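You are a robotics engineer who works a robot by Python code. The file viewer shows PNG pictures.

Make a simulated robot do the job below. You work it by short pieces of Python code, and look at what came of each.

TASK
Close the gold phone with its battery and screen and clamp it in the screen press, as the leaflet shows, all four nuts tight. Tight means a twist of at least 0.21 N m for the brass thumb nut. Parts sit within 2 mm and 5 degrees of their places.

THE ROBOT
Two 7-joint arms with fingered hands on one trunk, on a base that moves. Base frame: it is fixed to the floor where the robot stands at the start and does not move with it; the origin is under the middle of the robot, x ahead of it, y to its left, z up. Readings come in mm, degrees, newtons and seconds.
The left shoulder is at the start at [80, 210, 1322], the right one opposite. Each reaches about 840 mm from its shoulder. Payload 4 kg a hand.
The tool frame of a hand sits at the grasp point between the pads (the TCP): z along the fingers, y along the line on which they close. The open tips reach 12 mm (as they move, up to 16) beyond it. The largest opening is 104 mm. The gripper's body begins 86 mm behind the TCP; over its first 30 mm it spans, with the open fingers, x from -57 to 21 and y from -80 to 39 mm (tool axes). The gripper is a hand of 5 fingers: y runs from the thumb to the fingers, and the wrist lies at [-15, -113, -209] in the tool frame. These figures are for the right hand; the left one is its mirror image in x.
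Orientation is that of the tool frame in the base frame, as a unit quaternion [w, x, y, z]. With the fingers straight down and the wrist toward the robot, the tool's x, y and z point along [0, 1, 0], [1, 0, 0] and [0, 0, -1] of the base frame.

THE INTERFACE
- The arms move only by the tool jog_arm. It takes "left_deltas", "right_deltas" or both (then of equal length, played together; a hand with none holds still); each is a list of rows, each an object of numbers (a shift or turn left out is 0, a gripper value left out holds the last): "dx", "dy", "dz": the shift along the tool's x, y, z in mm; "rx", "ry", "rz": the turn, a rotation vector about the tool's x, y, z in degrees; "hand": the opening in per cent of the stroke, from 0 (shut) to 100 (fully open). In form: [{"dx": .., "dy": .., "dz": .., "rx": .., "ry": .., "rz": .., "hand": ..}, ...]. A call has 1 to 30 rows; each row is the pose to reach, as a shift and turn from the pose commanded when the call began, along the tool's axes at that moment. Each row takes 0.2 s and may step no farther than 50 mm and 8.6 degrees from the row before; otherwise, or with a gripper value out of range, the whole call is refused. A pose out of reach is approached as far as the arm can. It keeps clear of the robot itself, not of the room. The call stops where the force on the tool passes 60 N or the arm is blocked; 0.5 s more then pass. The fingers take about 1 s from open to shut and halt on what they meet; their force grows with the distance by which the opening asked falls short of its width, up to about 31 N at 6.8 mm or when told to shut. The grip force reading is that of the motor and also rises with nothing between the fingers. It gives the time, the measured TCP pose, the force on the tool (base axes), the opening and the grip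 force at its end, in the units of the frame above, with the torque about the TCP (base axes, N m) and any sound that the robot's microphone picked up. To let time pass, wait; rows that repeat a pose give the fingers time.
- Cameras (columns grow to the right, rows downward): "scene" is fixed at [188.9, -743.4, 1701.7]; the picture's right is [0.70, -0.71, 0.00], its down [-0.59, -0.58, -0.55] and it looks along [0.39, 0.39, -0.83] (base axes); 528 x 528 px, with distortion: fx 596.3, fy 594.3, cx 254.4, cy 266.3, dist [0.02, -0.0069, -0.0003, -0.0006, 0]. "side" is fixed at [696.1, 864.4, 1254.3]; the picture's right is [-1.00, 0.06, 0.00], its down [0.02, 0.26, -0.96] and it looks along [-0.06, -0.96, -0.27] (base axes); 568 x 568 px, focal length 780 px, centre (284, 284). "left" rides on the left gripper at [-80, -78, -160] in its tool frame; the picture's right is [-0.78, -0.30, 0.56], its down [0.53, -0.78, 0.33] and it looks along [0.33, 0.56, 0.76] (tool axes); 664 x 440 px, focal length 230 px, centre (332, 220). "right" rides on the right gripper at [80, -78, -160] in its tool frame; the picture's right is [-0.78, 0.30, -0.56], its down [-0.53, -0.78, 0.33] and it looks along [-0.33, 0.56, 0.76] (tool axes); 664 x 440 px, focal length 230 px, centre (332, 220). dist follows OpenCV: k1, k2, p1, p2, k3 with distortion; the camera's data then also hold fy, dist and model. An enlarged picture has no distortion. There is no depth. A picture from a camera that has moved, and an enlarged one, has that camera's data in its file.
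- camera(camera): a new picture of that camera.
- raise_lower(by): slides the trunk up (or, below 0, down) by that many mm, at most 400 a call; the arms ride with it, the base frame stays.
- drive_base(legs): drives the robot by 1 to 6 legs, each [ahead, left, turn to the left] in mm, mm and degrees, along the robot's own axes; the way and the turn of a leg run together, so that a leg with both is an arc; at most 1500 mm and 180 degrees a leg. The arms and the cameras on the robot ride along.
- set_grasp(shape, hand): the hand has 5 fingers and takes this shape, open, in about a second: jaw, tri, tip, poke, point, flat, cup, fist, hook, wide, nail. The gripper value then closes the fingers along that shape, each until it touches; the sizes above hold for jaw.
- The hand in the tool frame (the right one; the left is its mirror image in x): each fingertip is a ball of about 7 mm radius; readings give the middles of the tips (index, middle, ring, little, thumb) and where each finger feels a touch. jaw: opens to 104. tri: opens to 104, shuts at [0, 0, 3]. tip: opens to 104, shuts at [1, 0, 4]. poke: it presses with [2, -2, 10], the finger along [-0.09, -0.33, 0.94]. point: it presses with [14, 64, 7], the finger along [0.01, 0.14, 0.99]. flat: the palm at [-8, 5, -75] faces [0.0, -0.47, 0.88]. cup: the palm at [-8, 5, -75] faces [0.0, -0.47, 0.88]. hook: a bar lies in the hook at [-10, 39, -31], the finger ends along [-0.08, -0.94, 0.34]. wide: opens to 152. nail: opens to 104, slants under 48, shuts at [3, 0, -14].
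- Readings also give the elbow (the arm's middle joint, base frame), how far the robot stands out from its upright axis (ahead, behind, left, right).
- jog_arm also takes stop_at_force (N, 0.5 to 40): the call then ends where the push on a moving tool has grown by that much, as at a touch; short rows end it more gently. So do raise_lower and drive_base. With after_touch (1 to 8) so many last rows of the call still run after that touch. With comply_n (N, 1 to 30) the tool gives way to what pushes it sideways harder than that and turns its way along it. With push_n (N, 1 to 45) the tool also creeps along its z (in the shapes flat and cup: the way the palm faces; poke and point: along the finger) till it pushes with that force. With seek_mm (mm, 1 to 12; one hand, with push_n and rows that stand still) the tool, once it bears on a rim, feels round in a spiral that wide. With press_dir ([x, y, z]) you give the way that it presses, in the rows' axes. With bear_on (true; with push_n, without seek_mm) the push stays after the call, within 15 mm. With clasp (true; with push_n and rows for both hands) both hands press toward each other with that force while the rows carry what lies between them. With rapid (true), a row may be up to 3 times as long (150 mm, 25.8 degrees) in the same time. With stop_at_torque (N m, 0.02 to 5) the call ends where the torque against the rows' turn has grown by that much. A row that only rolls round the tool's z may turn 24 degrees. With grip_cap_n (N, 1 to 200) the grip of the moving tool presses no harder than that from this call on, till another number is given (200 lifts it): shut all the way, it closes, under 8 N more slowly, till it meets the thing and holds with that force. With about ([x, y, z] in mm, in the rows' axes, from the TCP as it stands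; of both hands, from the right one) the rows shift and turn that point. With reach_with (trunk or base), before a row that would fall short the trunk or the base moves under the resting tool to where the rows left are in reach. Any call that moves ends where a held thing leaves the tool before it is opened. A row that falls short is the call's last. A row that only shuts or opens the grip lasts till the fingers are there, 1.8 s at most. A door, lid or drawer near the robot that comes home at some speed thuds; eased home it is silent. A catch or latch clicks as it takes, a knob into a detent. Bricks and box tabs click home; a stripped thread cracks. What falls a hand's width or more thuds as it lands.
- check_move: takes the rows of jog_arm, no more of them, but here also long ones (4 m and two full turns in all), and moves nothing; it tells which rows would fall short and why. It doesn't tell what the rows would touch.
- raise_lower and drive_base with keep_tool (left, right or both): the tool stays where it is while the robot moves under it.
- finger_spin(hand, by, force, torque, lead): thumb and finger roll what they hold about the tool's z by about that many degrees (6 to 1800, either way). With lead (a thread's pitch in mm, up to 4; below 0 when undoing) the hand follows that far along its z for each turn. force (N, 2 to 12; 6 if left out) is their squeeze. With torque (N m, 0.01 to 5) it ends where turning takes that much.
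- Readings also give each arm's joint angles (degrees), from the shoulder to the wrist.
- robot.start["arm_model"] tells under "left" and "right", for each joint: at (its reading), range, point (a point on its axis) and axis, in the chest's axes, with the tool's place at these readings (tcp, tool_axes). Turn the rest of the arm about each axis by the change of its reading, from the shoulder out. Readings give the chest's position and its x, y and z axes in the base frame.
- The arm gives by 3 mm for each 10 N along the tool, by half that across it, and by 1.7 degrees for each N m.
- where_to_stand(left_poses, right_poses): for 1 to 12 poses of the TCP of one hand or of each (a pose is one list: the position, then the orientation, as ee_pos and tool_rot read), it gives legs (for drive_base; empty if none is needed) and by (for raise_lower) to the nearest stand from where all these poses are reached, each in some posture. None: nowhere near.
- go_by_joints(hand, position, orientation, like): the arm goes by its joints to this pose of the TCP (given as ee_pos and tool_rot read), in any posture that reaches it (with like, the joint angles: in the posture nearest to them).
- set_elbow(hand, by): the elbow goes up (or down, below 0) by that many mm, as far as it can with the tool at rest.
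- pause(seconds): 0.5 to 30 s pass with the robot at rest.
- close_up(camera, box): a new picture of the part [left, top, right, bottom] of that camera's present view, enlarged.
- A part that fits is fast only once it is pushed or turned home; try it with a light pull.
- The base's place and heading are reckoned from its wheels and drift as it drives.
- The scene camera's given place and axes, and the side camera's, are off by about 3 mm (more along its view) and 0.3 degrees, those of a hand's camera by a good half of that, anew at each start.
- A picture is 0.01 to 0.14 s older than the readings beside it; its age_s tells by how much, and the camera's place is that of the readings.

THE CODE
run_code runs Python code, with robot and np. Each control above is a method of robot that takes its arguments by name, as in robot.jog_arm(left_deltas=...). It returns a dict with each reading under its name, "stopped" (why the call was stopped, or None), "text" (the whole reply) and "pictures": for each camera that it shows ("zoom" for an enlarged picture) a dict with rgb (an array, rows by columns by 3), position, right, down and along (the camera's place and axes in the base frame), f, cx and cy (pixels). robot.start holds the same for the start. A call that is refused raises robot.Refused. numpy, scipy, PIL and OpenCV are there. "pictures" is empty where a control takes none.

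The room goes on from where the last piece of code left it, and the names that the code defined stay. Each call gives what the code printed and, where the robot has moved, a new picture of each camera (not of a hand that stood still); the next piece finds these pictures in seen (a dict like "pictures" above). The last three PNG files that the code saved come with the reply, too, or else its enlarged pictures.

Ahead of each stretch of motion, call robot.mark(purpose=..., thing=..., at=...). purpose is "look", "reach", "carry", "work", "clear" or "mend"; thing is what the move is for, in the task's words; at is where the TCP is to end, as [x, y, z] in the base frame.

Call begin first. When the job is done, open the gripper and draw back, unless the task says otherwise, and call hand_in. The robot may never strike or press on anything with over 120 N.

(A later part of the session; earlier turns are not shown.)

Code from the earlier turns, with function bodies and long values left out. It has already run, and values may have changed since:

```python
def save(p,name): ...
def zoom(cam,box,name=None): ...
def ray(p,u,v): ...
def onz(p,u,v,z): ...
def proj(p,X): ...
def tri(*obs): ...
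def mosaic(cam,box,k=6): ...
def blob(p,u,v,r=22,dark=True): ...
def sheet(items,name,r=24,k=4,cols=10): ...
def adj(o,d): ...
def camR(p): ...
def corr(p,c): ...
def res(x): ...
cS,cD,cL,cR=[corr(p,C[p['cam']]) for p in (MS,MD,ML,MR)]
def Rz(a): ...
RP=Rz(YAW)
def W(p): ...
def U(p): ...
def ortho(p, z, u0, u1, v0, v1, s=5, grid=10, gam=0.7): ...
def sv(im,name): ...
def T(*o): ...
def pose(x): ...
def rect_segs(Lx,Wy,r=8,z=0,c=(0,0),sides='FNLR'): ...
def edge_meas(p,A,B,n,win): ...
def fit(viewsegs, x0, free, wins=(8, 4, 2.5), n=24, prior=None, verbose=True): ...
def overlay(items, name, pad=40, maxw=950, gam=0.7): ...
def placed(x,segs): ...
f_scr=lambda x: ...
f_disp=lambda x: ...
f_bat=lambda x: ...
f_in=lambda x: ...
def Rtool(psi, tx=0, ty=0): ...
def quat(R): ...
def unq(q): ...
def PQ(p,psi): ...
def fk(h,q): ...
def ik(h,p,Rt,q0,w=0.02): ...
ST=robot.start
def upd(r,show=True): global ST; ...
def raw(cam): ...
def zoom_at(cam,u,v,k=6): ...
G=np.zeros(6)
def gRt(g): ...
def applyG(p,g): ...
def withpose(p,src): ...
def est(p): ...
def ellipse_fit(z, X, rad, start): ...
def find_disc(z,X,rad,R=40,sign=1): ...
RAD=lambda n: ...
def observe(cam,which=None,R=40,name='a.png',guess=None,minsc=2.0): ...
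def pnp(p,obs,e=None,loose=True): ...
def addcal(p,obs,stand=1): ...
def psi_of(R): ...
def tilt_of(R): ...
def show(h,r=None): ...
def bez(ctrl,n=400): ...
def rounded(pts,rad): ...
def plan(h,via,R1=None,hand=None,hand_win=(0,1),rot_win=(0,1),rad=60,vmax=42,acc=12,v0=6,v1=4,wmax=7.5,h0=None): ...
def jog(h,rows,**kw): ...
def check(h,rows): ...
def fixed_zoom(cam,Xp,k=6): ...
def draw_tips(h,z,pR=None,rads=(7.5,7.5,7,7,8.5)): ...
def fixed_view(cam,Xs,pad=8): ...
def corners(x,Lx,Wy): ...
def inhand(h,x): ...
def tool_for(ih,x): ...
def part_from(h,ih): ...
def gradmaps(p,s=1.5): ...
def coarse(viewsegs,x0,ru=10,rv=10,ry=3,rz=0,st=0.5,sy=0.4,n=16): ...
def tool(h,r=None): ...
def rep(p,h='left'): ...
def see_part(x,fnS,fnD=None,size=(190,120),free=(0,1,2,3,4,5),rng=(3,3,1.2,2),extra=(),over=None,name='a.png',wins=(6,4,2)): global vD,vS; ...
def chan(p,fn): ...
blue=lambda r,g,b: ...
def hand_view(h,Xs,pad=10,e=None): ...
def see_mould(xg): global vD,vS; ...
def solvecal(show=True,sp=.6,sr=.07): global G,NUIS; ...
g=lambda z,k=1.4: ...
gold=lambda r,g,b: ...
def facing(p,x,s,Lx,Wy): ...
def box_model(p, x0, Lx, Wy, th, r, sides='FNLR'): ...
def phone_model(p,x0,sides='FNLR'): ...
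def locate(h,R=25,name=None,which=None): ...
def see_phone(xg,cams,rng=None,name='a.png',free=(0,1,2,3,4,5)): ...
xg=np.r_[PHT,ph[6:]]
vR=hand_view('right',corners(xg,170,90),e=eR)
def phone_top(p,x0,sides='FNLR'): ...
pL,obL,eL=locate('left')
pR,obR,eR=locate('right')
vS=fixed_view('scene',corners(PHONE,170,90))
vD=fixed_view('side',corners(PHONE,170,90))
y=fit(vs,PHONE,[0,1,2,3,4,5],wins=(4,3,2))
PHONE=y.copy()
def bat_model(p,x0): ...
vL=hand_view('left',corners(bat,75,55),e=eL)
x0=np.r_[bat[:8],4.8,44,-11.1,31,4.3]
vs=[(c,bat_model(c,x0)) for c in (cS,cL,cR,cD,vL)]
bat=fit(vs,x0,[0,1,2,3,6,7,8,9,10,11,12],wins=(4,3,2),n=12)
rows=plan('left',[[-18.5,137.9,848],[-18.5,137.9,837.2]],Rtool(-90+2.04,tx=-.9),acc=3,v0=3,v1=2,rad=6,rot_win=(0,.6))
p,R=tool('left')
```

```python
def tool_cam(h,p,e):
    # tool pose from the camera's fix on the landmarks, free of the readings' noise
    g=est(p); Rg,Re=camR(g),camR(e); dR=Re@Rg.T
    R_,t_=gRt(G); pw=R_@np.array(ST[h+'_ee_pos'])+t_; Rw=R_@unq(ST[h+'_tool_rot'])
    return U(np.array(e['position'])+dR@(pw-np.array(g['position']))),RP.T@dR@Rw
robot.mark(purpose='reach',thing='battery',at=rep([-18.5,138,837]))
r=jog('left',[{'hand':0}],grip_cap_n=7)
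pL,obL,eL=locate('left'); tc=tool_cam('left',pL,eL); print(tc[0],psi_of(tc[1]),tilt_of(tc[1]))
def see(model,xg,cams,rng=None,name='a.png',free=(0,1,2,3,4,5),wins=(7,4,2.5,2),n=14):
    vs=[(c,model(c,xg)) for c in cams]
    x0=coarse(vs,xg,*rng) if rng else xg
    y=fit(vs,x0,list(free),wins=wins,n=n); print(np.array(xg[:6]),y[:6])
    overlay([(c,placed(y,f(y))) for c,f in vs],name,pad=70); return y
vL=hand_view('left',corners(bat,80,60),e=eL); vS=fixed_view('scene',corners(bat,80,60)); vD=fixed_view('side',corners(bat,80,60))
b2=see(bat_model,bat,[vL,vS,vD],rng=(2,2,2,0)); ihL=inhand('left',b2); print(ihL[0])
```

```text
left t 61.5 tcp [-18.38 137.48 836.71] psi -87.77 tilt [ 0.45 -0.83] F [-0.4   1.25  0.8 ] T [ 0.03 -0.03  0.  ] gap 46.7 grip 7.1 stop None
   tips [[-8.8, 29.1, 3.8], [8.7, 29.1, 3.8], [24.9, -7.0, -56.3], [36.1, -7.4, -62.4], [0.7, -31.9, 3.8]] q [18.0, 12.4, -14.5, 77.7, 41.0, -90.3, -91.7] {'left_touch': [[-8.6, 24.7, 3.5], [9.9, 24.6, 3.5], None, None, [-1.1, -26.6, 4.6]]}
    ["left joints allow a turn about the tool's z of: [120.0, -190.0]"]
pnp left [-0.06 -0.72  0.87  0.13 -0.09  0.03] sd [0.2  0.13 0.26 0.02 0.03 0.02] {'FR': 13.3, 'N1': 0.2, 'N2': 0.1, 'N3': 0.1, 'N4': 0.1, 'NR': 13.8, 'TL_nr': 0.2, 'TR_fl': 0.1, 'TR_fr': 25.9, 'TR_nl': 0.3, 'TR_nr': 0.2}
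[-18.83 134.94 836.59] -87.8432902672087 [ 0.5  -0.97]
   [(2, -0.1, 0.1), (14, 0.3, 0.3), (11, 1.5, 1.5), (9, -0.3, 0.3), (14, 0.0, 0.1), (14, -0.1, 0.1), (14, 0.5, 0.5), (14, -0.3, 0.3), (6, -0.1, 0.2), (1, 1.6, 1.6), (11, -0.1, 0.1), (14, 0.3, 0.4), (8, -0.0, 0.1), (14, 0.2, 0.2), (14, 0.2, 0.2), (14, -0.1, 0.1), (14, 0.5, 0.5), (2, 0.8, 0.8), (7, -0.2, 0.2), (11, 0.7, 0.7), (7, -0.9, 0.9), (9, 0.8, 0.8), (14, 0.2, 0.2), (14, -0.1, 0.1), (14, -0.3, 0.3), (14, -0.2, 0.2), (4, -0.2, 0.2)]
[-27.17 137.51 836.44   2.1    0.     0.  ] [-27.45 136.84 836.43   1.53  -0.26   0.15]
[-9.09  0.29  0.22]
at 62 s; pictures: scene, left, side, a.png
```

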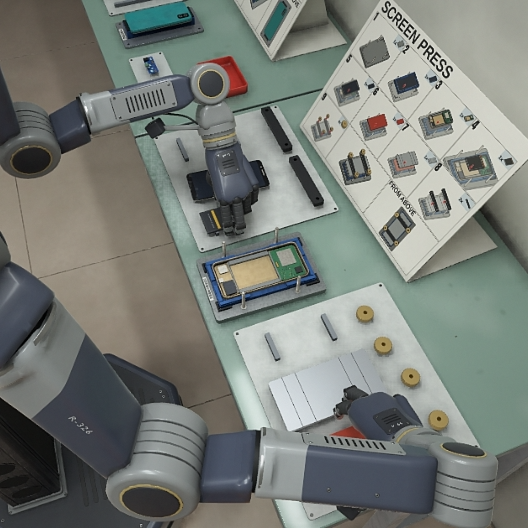

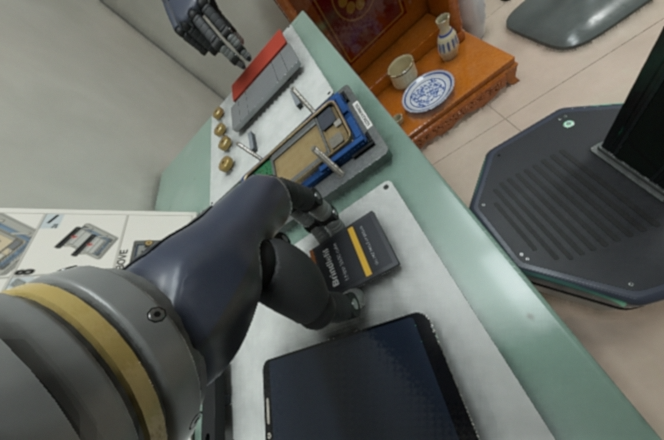

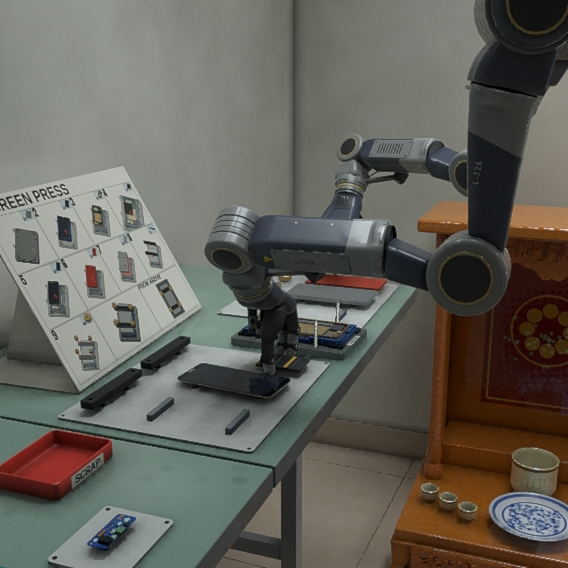

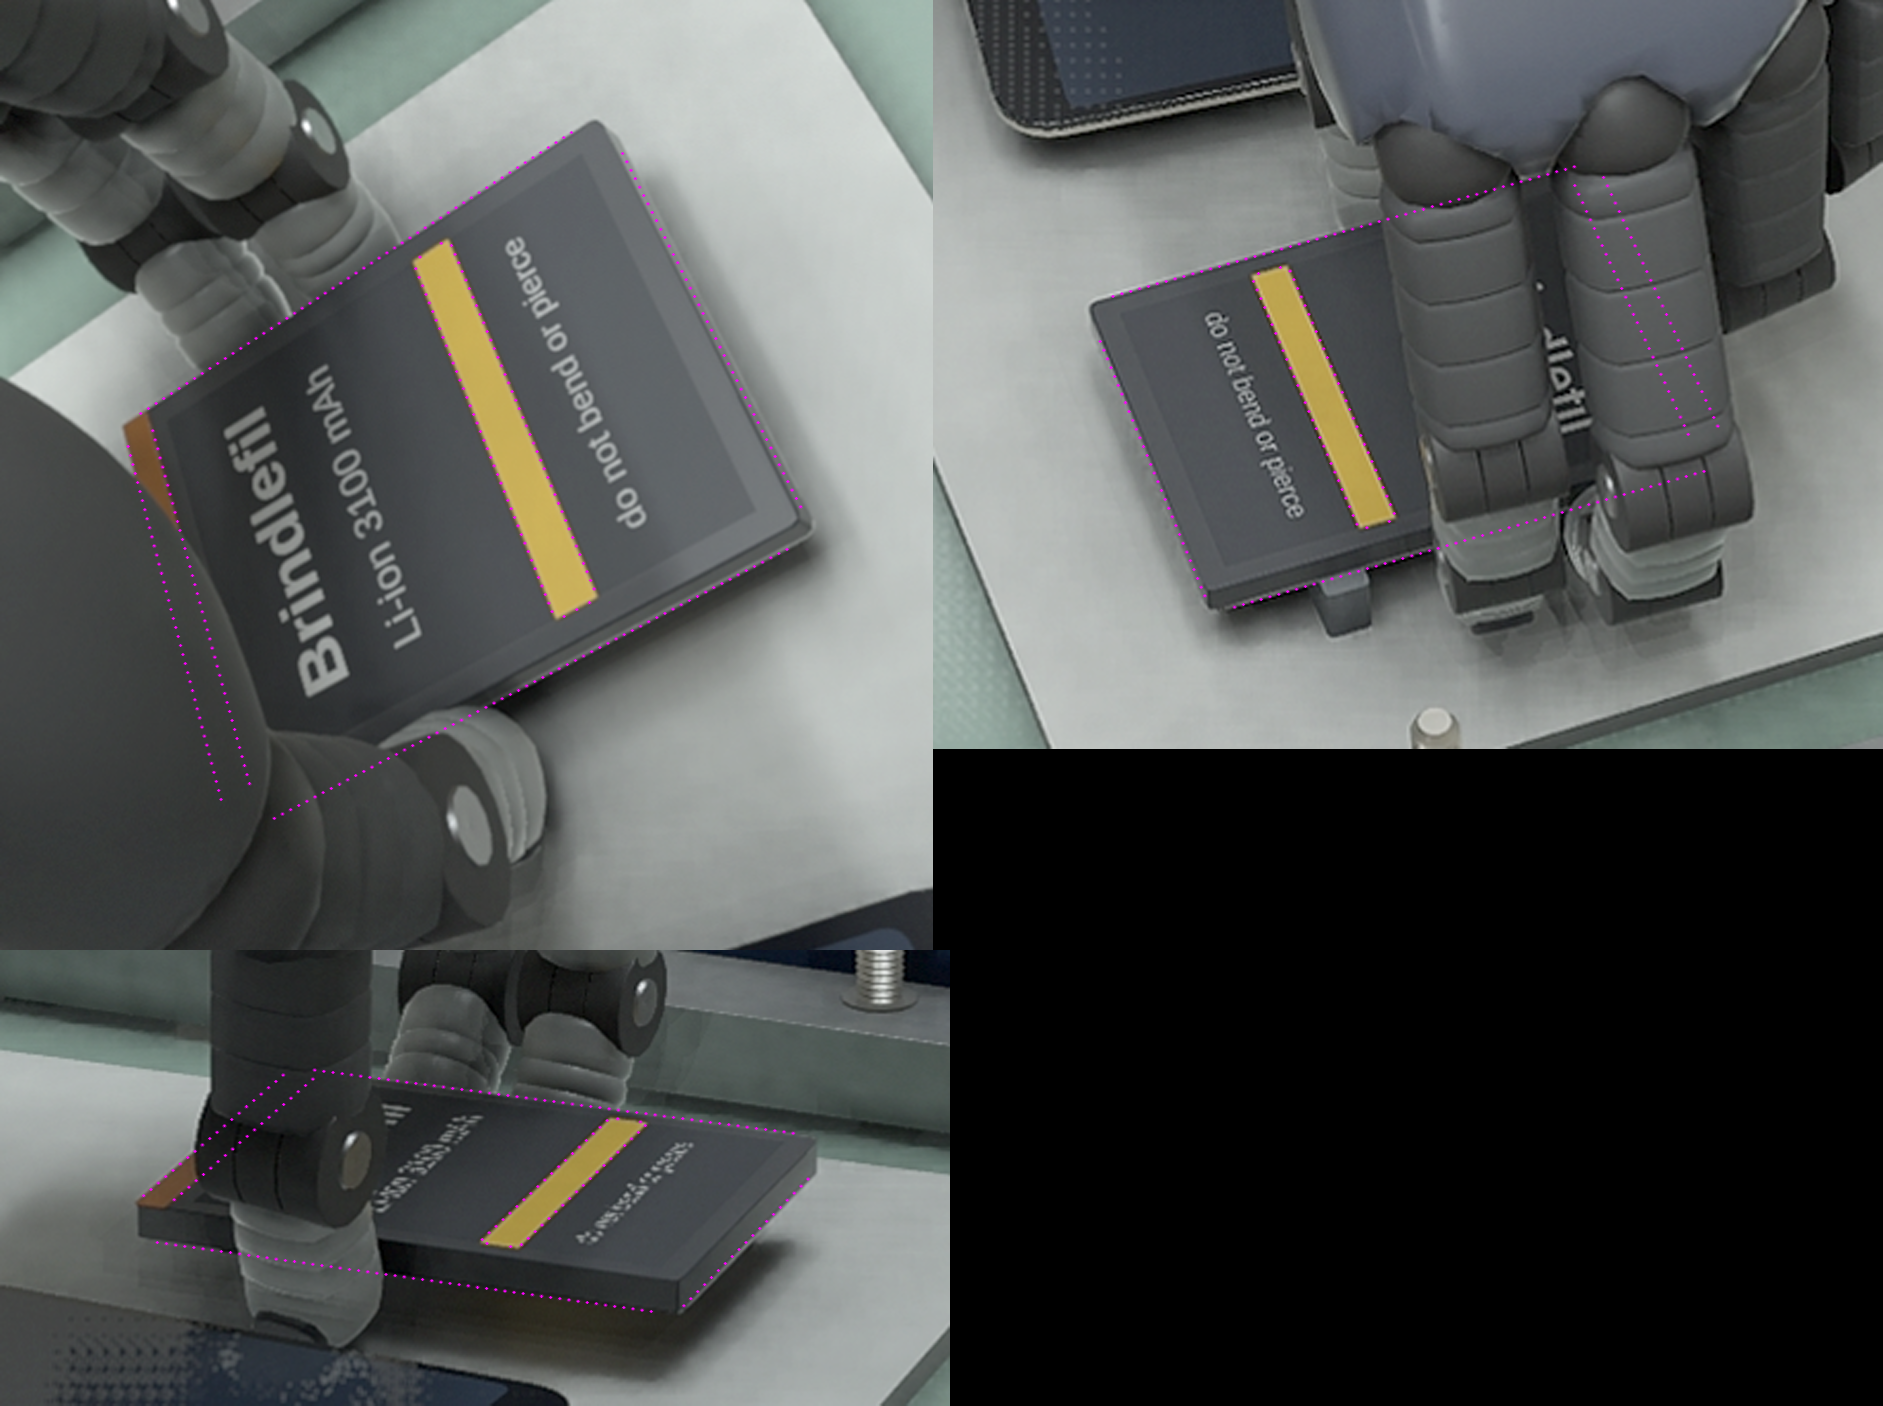

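```python
def tilted(edge_w,edge_l,pitch,yaw=0):
    x=np.array([0,0,0,yaw,0,pitch],float); R,_=pose(x); x[:3]=np.array(edge_w)-R@np.array(edge_l); return x
EDGE_B=np.array([-35.1,0,-4.4])
xb=tilted([-46.0,PHONE[1],843.6],EDGE_B,-18)
pt,Rt=tool_for(ihL,xb+[0,0,11,0,0,0]); p,R=tool('left'); print(pt)
robot.mark(purpose='carry',thing='battery',at=rep(pt-[0,0,11]))
rows=plan('left',[[p[0],p[1],925],[pt[0],pt[1],925],pt],Rt,rad=[38,32],acc=3.5,v0=1.5,v1=2,vmax=28,rot_win=(.25,.85))
check('left',rows)
r=jog('left',rows)
xg=np.r_[part_from('left',ihL),bat[6:]]
pL,obL,eL=locate('left')
vL=hand_view('left',corners(xg,90,70),e=eL); vS=fixed_view('scene',corners(xg,90,70)); vD=fixed_view('side',corners(xg,90,70))
b2=see(bat_model,xg,[vL,vS,vD],rng=(3,3,1.2,2)); print(inhand('left',b2)[0]); R,t=pose(b2); print('low edge',t+R@EDGE_B)
```

```text
[ -5.44   1.03 872.73]
17 every row is in reach
left fingertips at the last pose, as now bent (base frame): [[576.0, -386.0, 866.0], [591.0, -393.0, 872.0], [604.0, -357.0, 933.0], [612.0, -360.0, 943.0], [610.0, -334.0, 869.0]]
left t 65.3 tcp [ -4.88   1.54 872.91] psi -89.54 tilt [18.09 -0.79] F [ 0.62 -0.58 -0.5 ] T [-0.   -0.01 -0.02] gap 44.8 grip 7.2 stop None
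   tips [[-9.8, 29.2, 3.6], [8.6, 28.3, 4.0], [24.8, -5.2, -65.3], [37.5, -4.5, -69.3], [1.0, -31.2, 2.6]] q [2.6, 6.9, -23.7, 89.8, 33.8, -67.6, -78.9] {'left_touch': [[-9.7, 24.6, 2.2], [8.7, 24.2, 3.3], None, None, [0.3, -25.5, 2.6]]}
    ["left joints allow a turn about the tool's z of: [190.0, -210.0]"]
pnp left [-0.24 -0.69  0.59 -0.05 -0.12  0.03] sd [0.17 0.09 0.07 0.02 0.03 0.02] {'FR': 39.6, 'N1': 0.5, 'N4': 0.2, 'TL_fr': 0.0, 'TL_nr': 0.1, 'TR_fl': 31.8, 'TR_fr': 0.1, 'TR_nl': 0.4, 'TR_nr': 0.2}
   [(1, -0.3, 0.3), (12, 0.2, 0.3), (1, 0.8, 0.8), (9, 1.1, 1.1), (14, -0.3, 0.3), (14, 0.3, 0.3), (14, -0.2, 0.2), (14, -0.0, 0.0), (5, -0.3, 0.3), 0, (6, -0.3, 0.9), (8, 0.6, 0.6), (6, -0.3, 0.7), (2, 0.6, 0.6), (2, 1.1, 1.1), (10, -0.0, 0.2), (2, 1.7, 1.7), (10, -0.3, 0.3), (14, 0.2, 0.2), (10, 0.4, 0.4), (10, -1.2, 1.2), (9, 0.9, 1.0), (14, 0.3, 0.3), (14, -0.1, 0.1), (14, -0.1, 0.1), (14, -0.3, 0.3), (9, 0.1, 0.1)]
[-13.43   1.13 869.84   0.05  -0.23 -17.83] [-14.77   0.57 869.62   0.1   -1.54 -18.75]
[-10.44   0.83   0.02]
low edge [-46.59   0.39 854.17]
at 65 s; pictures: scene, left, side, a.png
```

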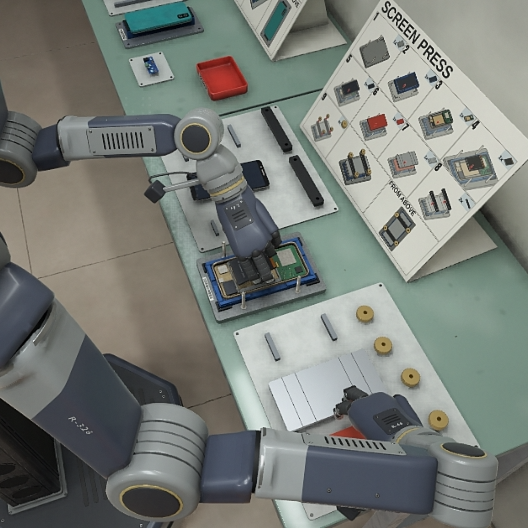

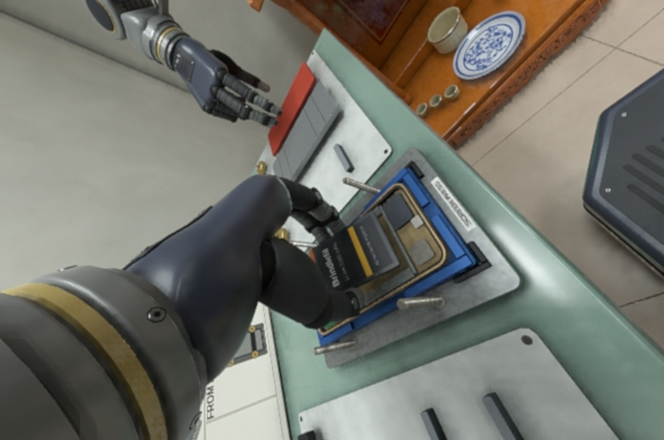

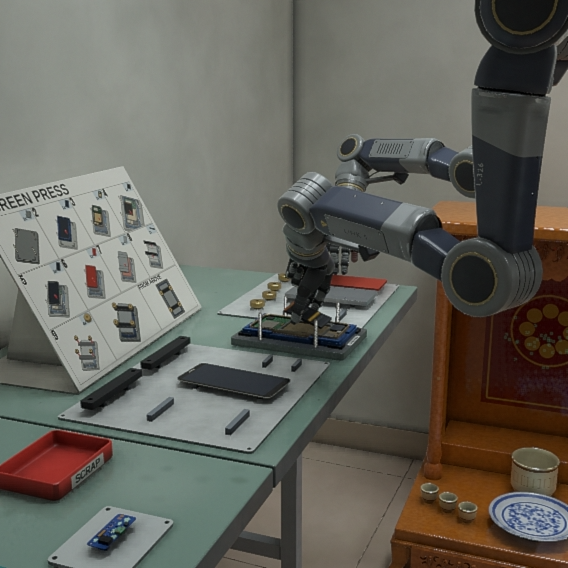

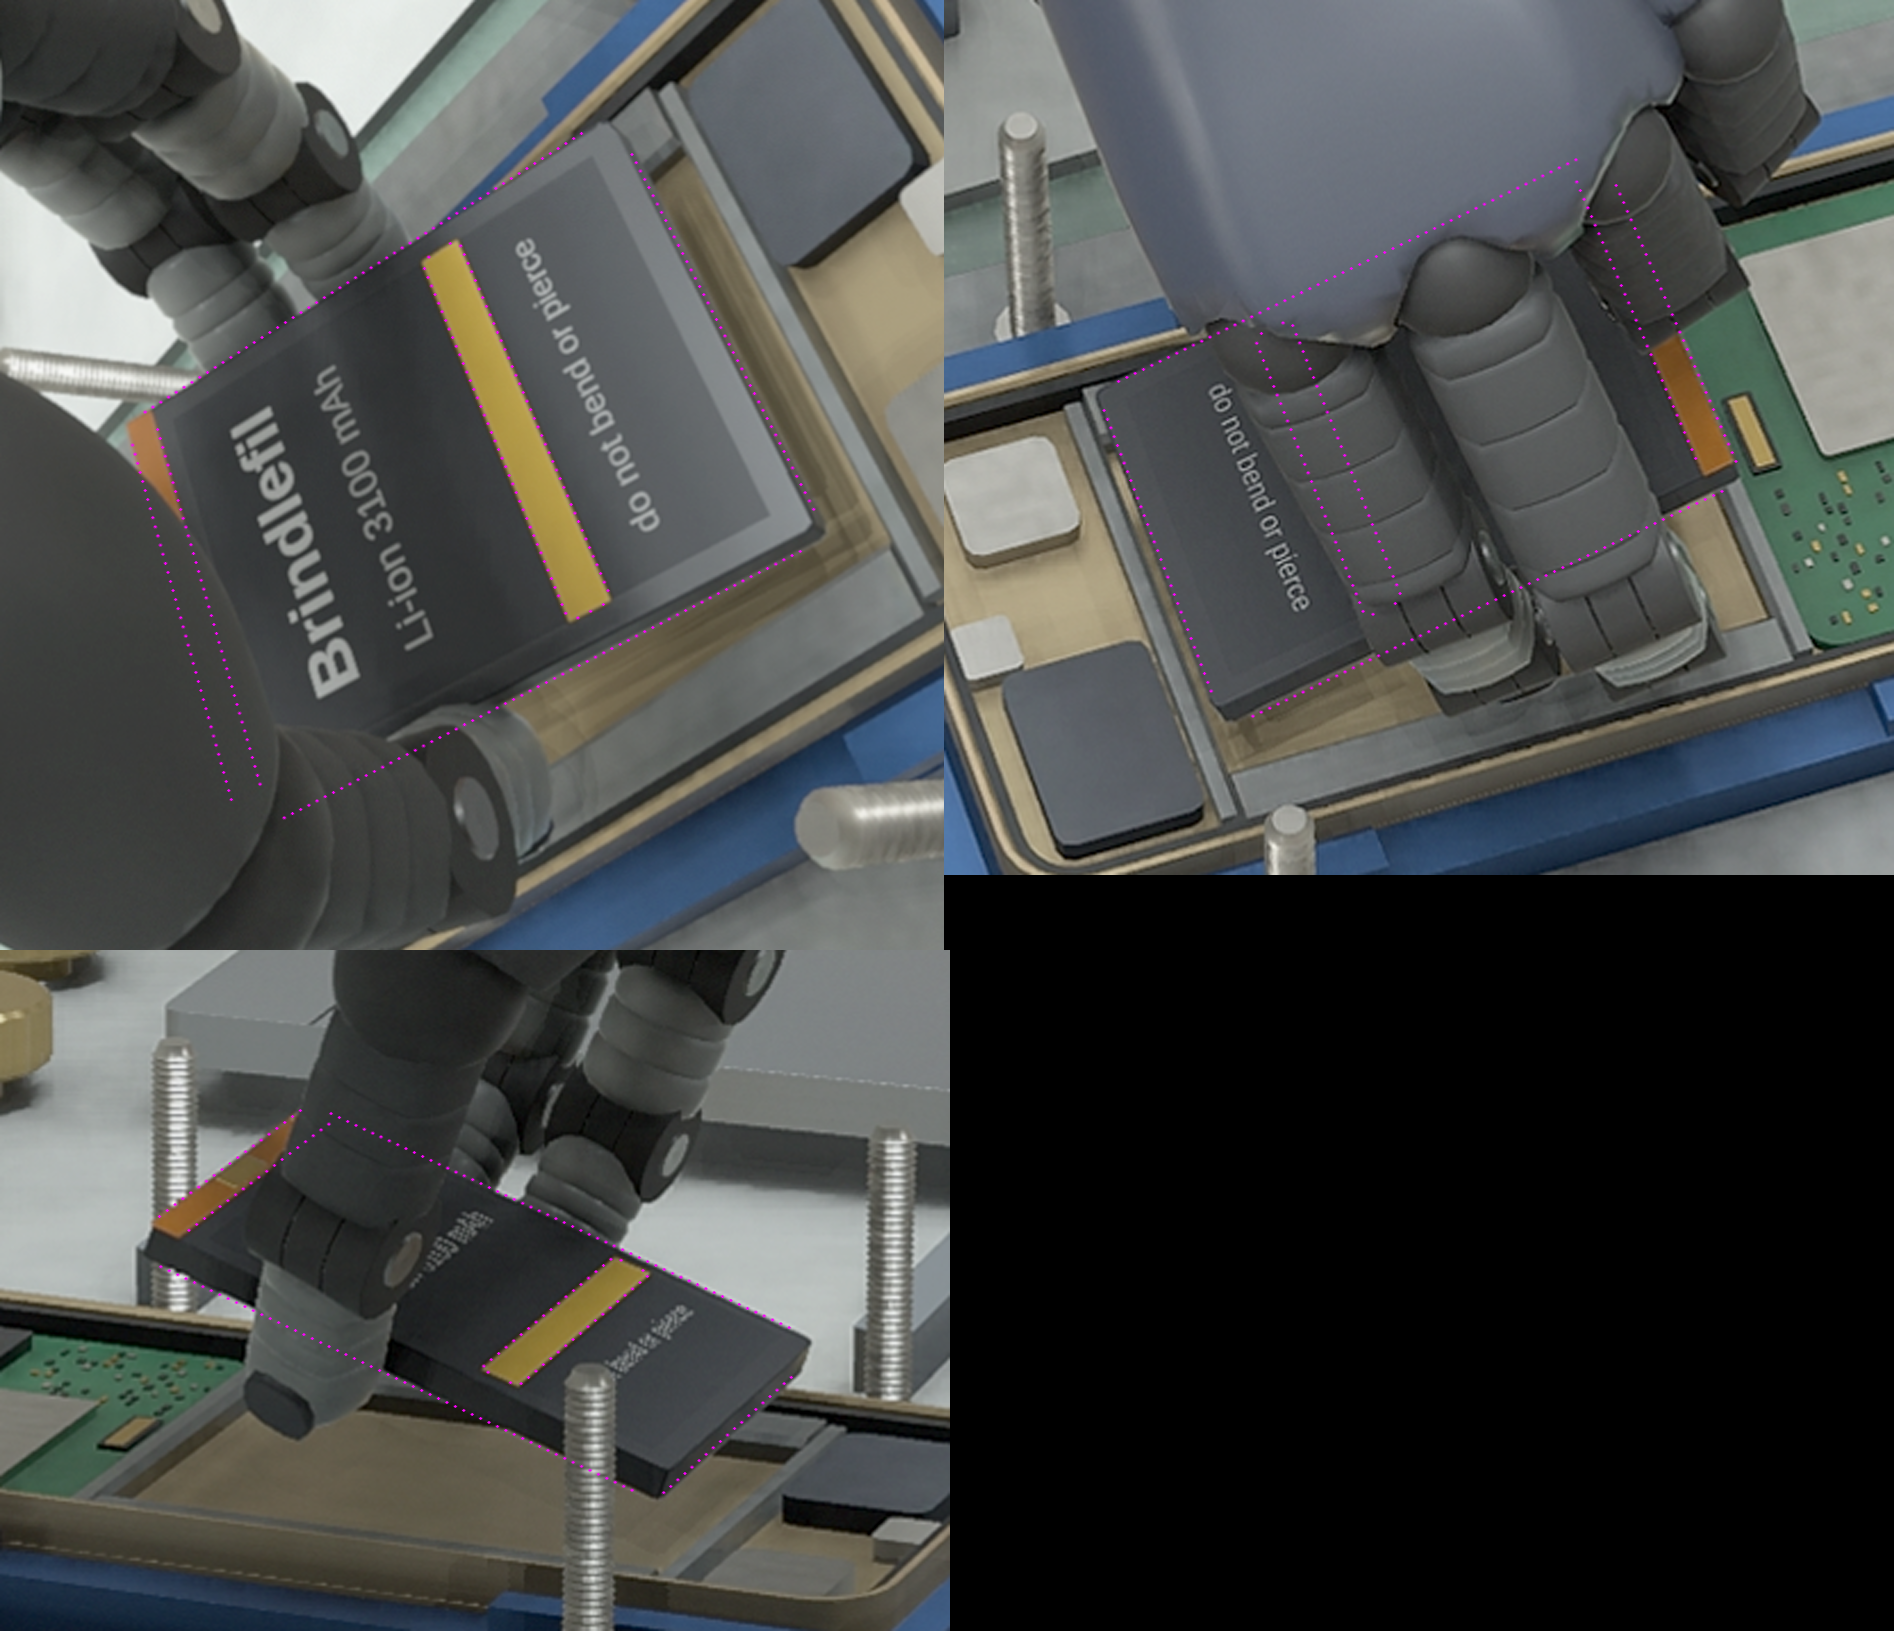

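```python
ihL=inhand('left',b2)
xb=tilted([-45.9,PHONE[1],843.7],EDGE_B,-18.75); xb[4]=-0.5
pt,Rt=tool_for(ihL,xb)
rows=plan('left',[pt+[0,0,6],pt],Rt,rad=2,acc=1,v0=1.5,v1=1,vmax=2.2,rot_win=(0,.4))
r=jog('left',rows,stop_at_force=4)
xg=np.r_[part_from('left',ihL),bat[6:]]
pL,obL,eL=locate('left')
vL=hand_view('left',corners(xg,90,70),e=eL); vS=fixed_view('scene',corners(xg,90,70)); vD=fixed_view('side',corners(xg,90,70))
def bat_top(p,x0):
    f={s:facing(p,x0,s,70,50) for s in 'FNLR'}
    def fn(x):
        o=[rect_segs(x[6],x[7],3,z=0,sides=s)[0] for s in 'FLR' if not f[s]]
        o+=rect_segs(x[8],x[9],1,c=(x[10],0),sides='FNLR')
        o+=[(np.array([x[11],-22,0]),np.array([x[11],22,0]))]
        return o
    return fn
b2=see(bat_top,xg,[vL,vS,vD],rng=(2,2,1.2,2)); print(inhand('left',b2)[0]); R,t=pose(b2); print('low edge',t+R@EDGE_B)
```

```text
left t 67.0 tcp [ -3.63   0.14 862.41] psi -89.63 tilt [18.21  0.12] F [-1.07  1.03 -0.2 ] T [-0.01 -0.   -0.01] gap 45.1 grip 7.2 stop None
   tips [[-9.8, 29.2, 3.6], [8.6, 28.3, 4.0], [25.0, -3.8, -65.2], [37.5, -4.5, -69.3], [-1.4, -30.6, 3.6]] q [2.2, 6.9, -24.0, 88.1, 33.1, -65.9, -79.3] {'left_touch': [[-9.1, 23.7, 3.2], [8.3, 24.2, 2.8], None, None, [-0.5, -26.0, 3.5]]}
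    ["left joints allow a turn about the tool's z of: [180.0, -210.0]"]
pnp left [-0.32 -0.15 -0.5  -0.01 -0.07  0.01] sd [0.19 0.09 0.07 0.02 0.03 0.02] {'N1': 24.9, 'N4': 0.3, 'TL_fr': 0.3, 'TL_nr': 0.2, 'TR_fl': 0.6, 'TR_fr': 11.3, 'TR_nl': 0.5, 'TR_nr': 0.2}
   [(2, -0.4, 0.4), (9, 0.1, 0.1), (14, -0.0, 0.0), (14, 0.0, 0.0), (14, 0.0, 0.0), (14, -0.0, 0.0), (5, -0.1, 0.1), (5, -0.3, 0.4), (3, -0.4, 0.4), (3, -0.5, 0.5), (2, 1.6, 1.6), (7, 0.6, 1.4), (7, -0.4, 0.5), (14, -0.1, 0.2), (9, 0.5, 0.5), (14, 0.3, 0.3), (11, -0.1, 0.1), (14, -0.0, 0.0), (14, -0.3, 0.3), (9, -0.0, 0.0)]
[-13.52  -0.75 859.08  -0.33  -0.48 -18.88] [-13.79  -0.08 859.51  -0.05  -0.49 -18.92]
[-10.55   0.16  -0.47]
low edge [-45.56  -0.09 843.96]
at 67 s; pictures: scene, left, side, a.png
```

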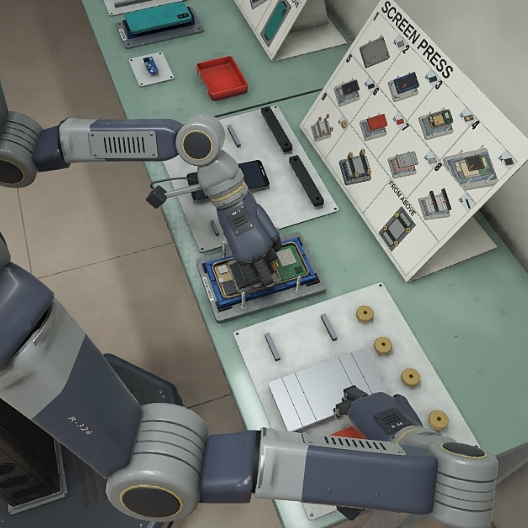

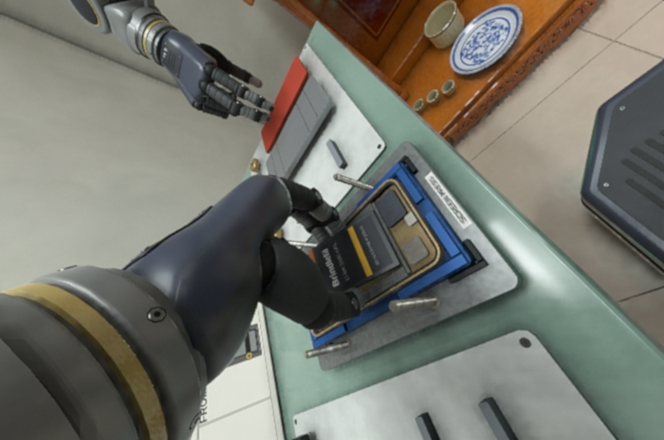

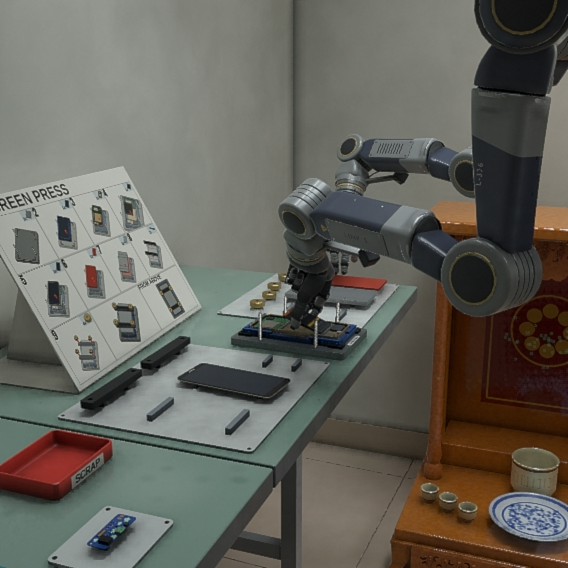

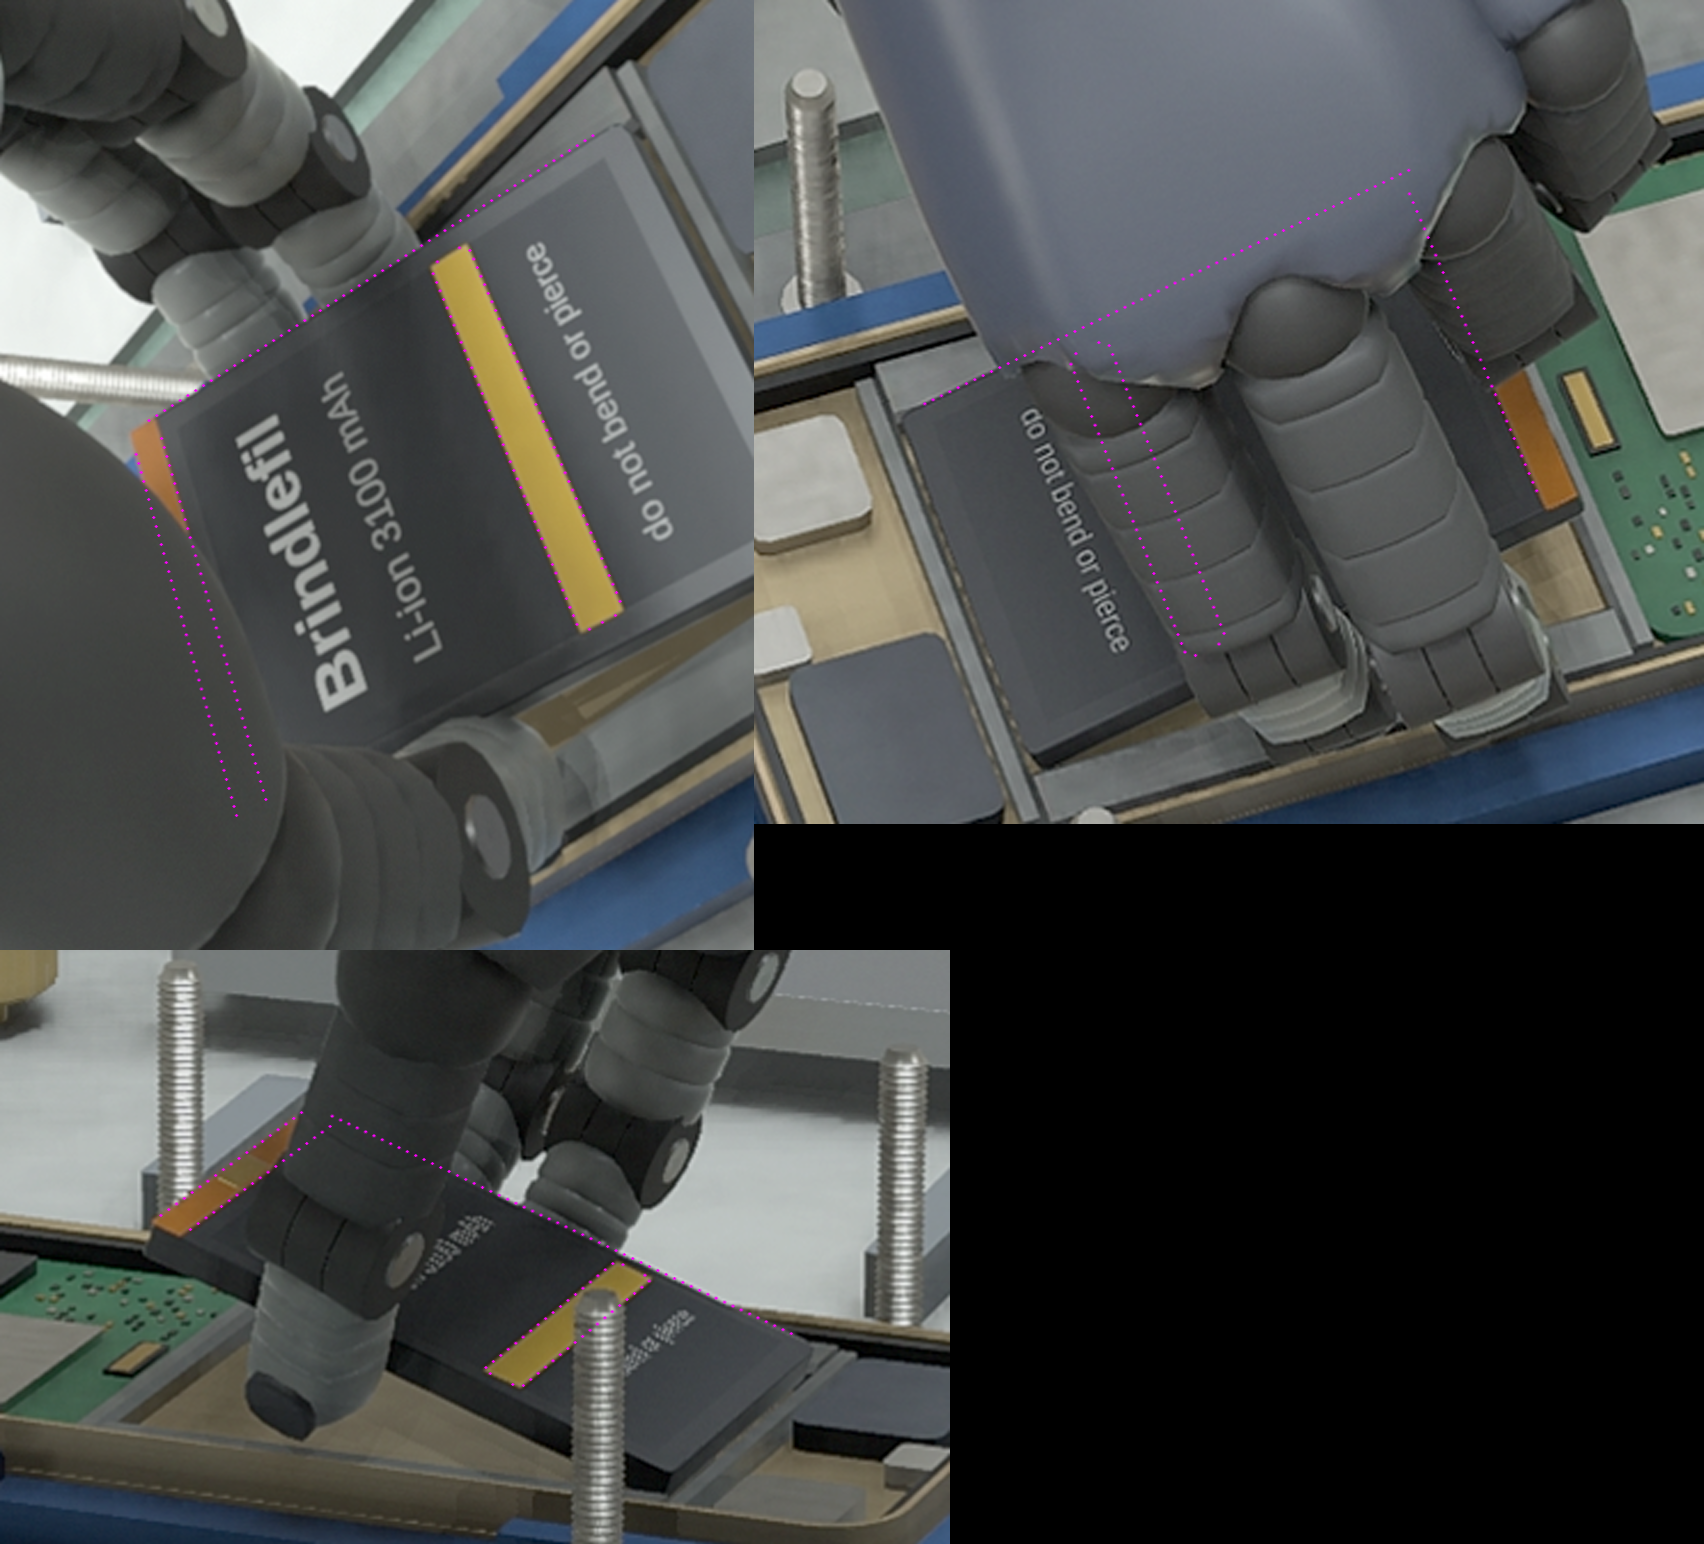

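```python
p,R=tool('left')
rows=plan('left',[p+[-.5,.7,-.7]],None,acc=1,v0=.6,v1=.6,vmax=.6)
rows+=[dict(rows[-1]),{**rows[-1],'hand':58}]
r=jog('left',rows)
xg=np.r_[-11.4,PHONE[1],846.6,0,0,0,bat[6:]]
pL,obL,eL=locate('left')
vL=hand_view('left',corners(xg,100,80),e=eL); vS=fixed_view('scene',corners(xg,100,80)); vD=fixed_view('side',corners(xg,100,80))
b2=see(bat_top,xg,[vL,vS,vD],rng=(2,2,1.2,2))
```

```text
left t 69.1 tcp [ -4.43   2.43 863.21] psi -89.63 tilt [18.21  0.12] F [-0.21  4.47  1.8 ] T [-0.03 -0.   -0.06] gap 58.3 grip 0.1 stop None
   tips [[-8.5, 34.7, 4.4], [8.1, 37.6, 4.2], [25.4, -7.3, -55.8], [36.1, -8.5, -62.8], [-1.4, -37.5, 2.9]] q [2.5, 6.7, -23.8, 88.2, 33.1, -66.2, -79.7] {'left_touch': [[-12.9, 37.0, 10.7], None, None, None, None]}
    ["left joints allow a turn about the tool's z of: [180.0, -210.0]"]
pnp left [ 0.56 -1.16  1.62  0.01 -0.03 -0.03] sd [0.19 0.09 0.07 0.02 0.04 0.02] {'FR': 16.8, 'N4': 0.2, 'TL_fr': 0.3, 'TL_nr': 0.2, 'TR_fl': 3.8, 'TR_fr': 11.1, 'TR_nl': 0.4, 'TR_nr': 0.4}
   [(14, -0.2, 0.2), (1, -0.0, 0.0), (14, -0.2, 0.2), (14, -0.2, 0.2), (14, -0.6, 0.6), (14, -0.0, 0.0), (14, 0.1, 0.2), (9, 0.1, 0.1), (6, 0.1, 0.5), (3, 1.1, 1.1), (2, 0.7, 0.9), (4, 1.0, 1.0), (14, -0.4, 0.4), (13, 0.1, 0.2), (11, -0.3, 0.3), (11, 0.2, 0.3), (14, -0.0, 0.0), (14, 0.0, 0.1), (14, 0.3, 0.3), (14, -1.0, 1.0), (9, 0.2, 0.2)]
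[-11.4    0.64 846.6    0.     0.     0.  ] [-10.58  -1.44 846.27   0.01   0.16  -0.12]
at 69 s; pictures: scene, left, side, a.png
```

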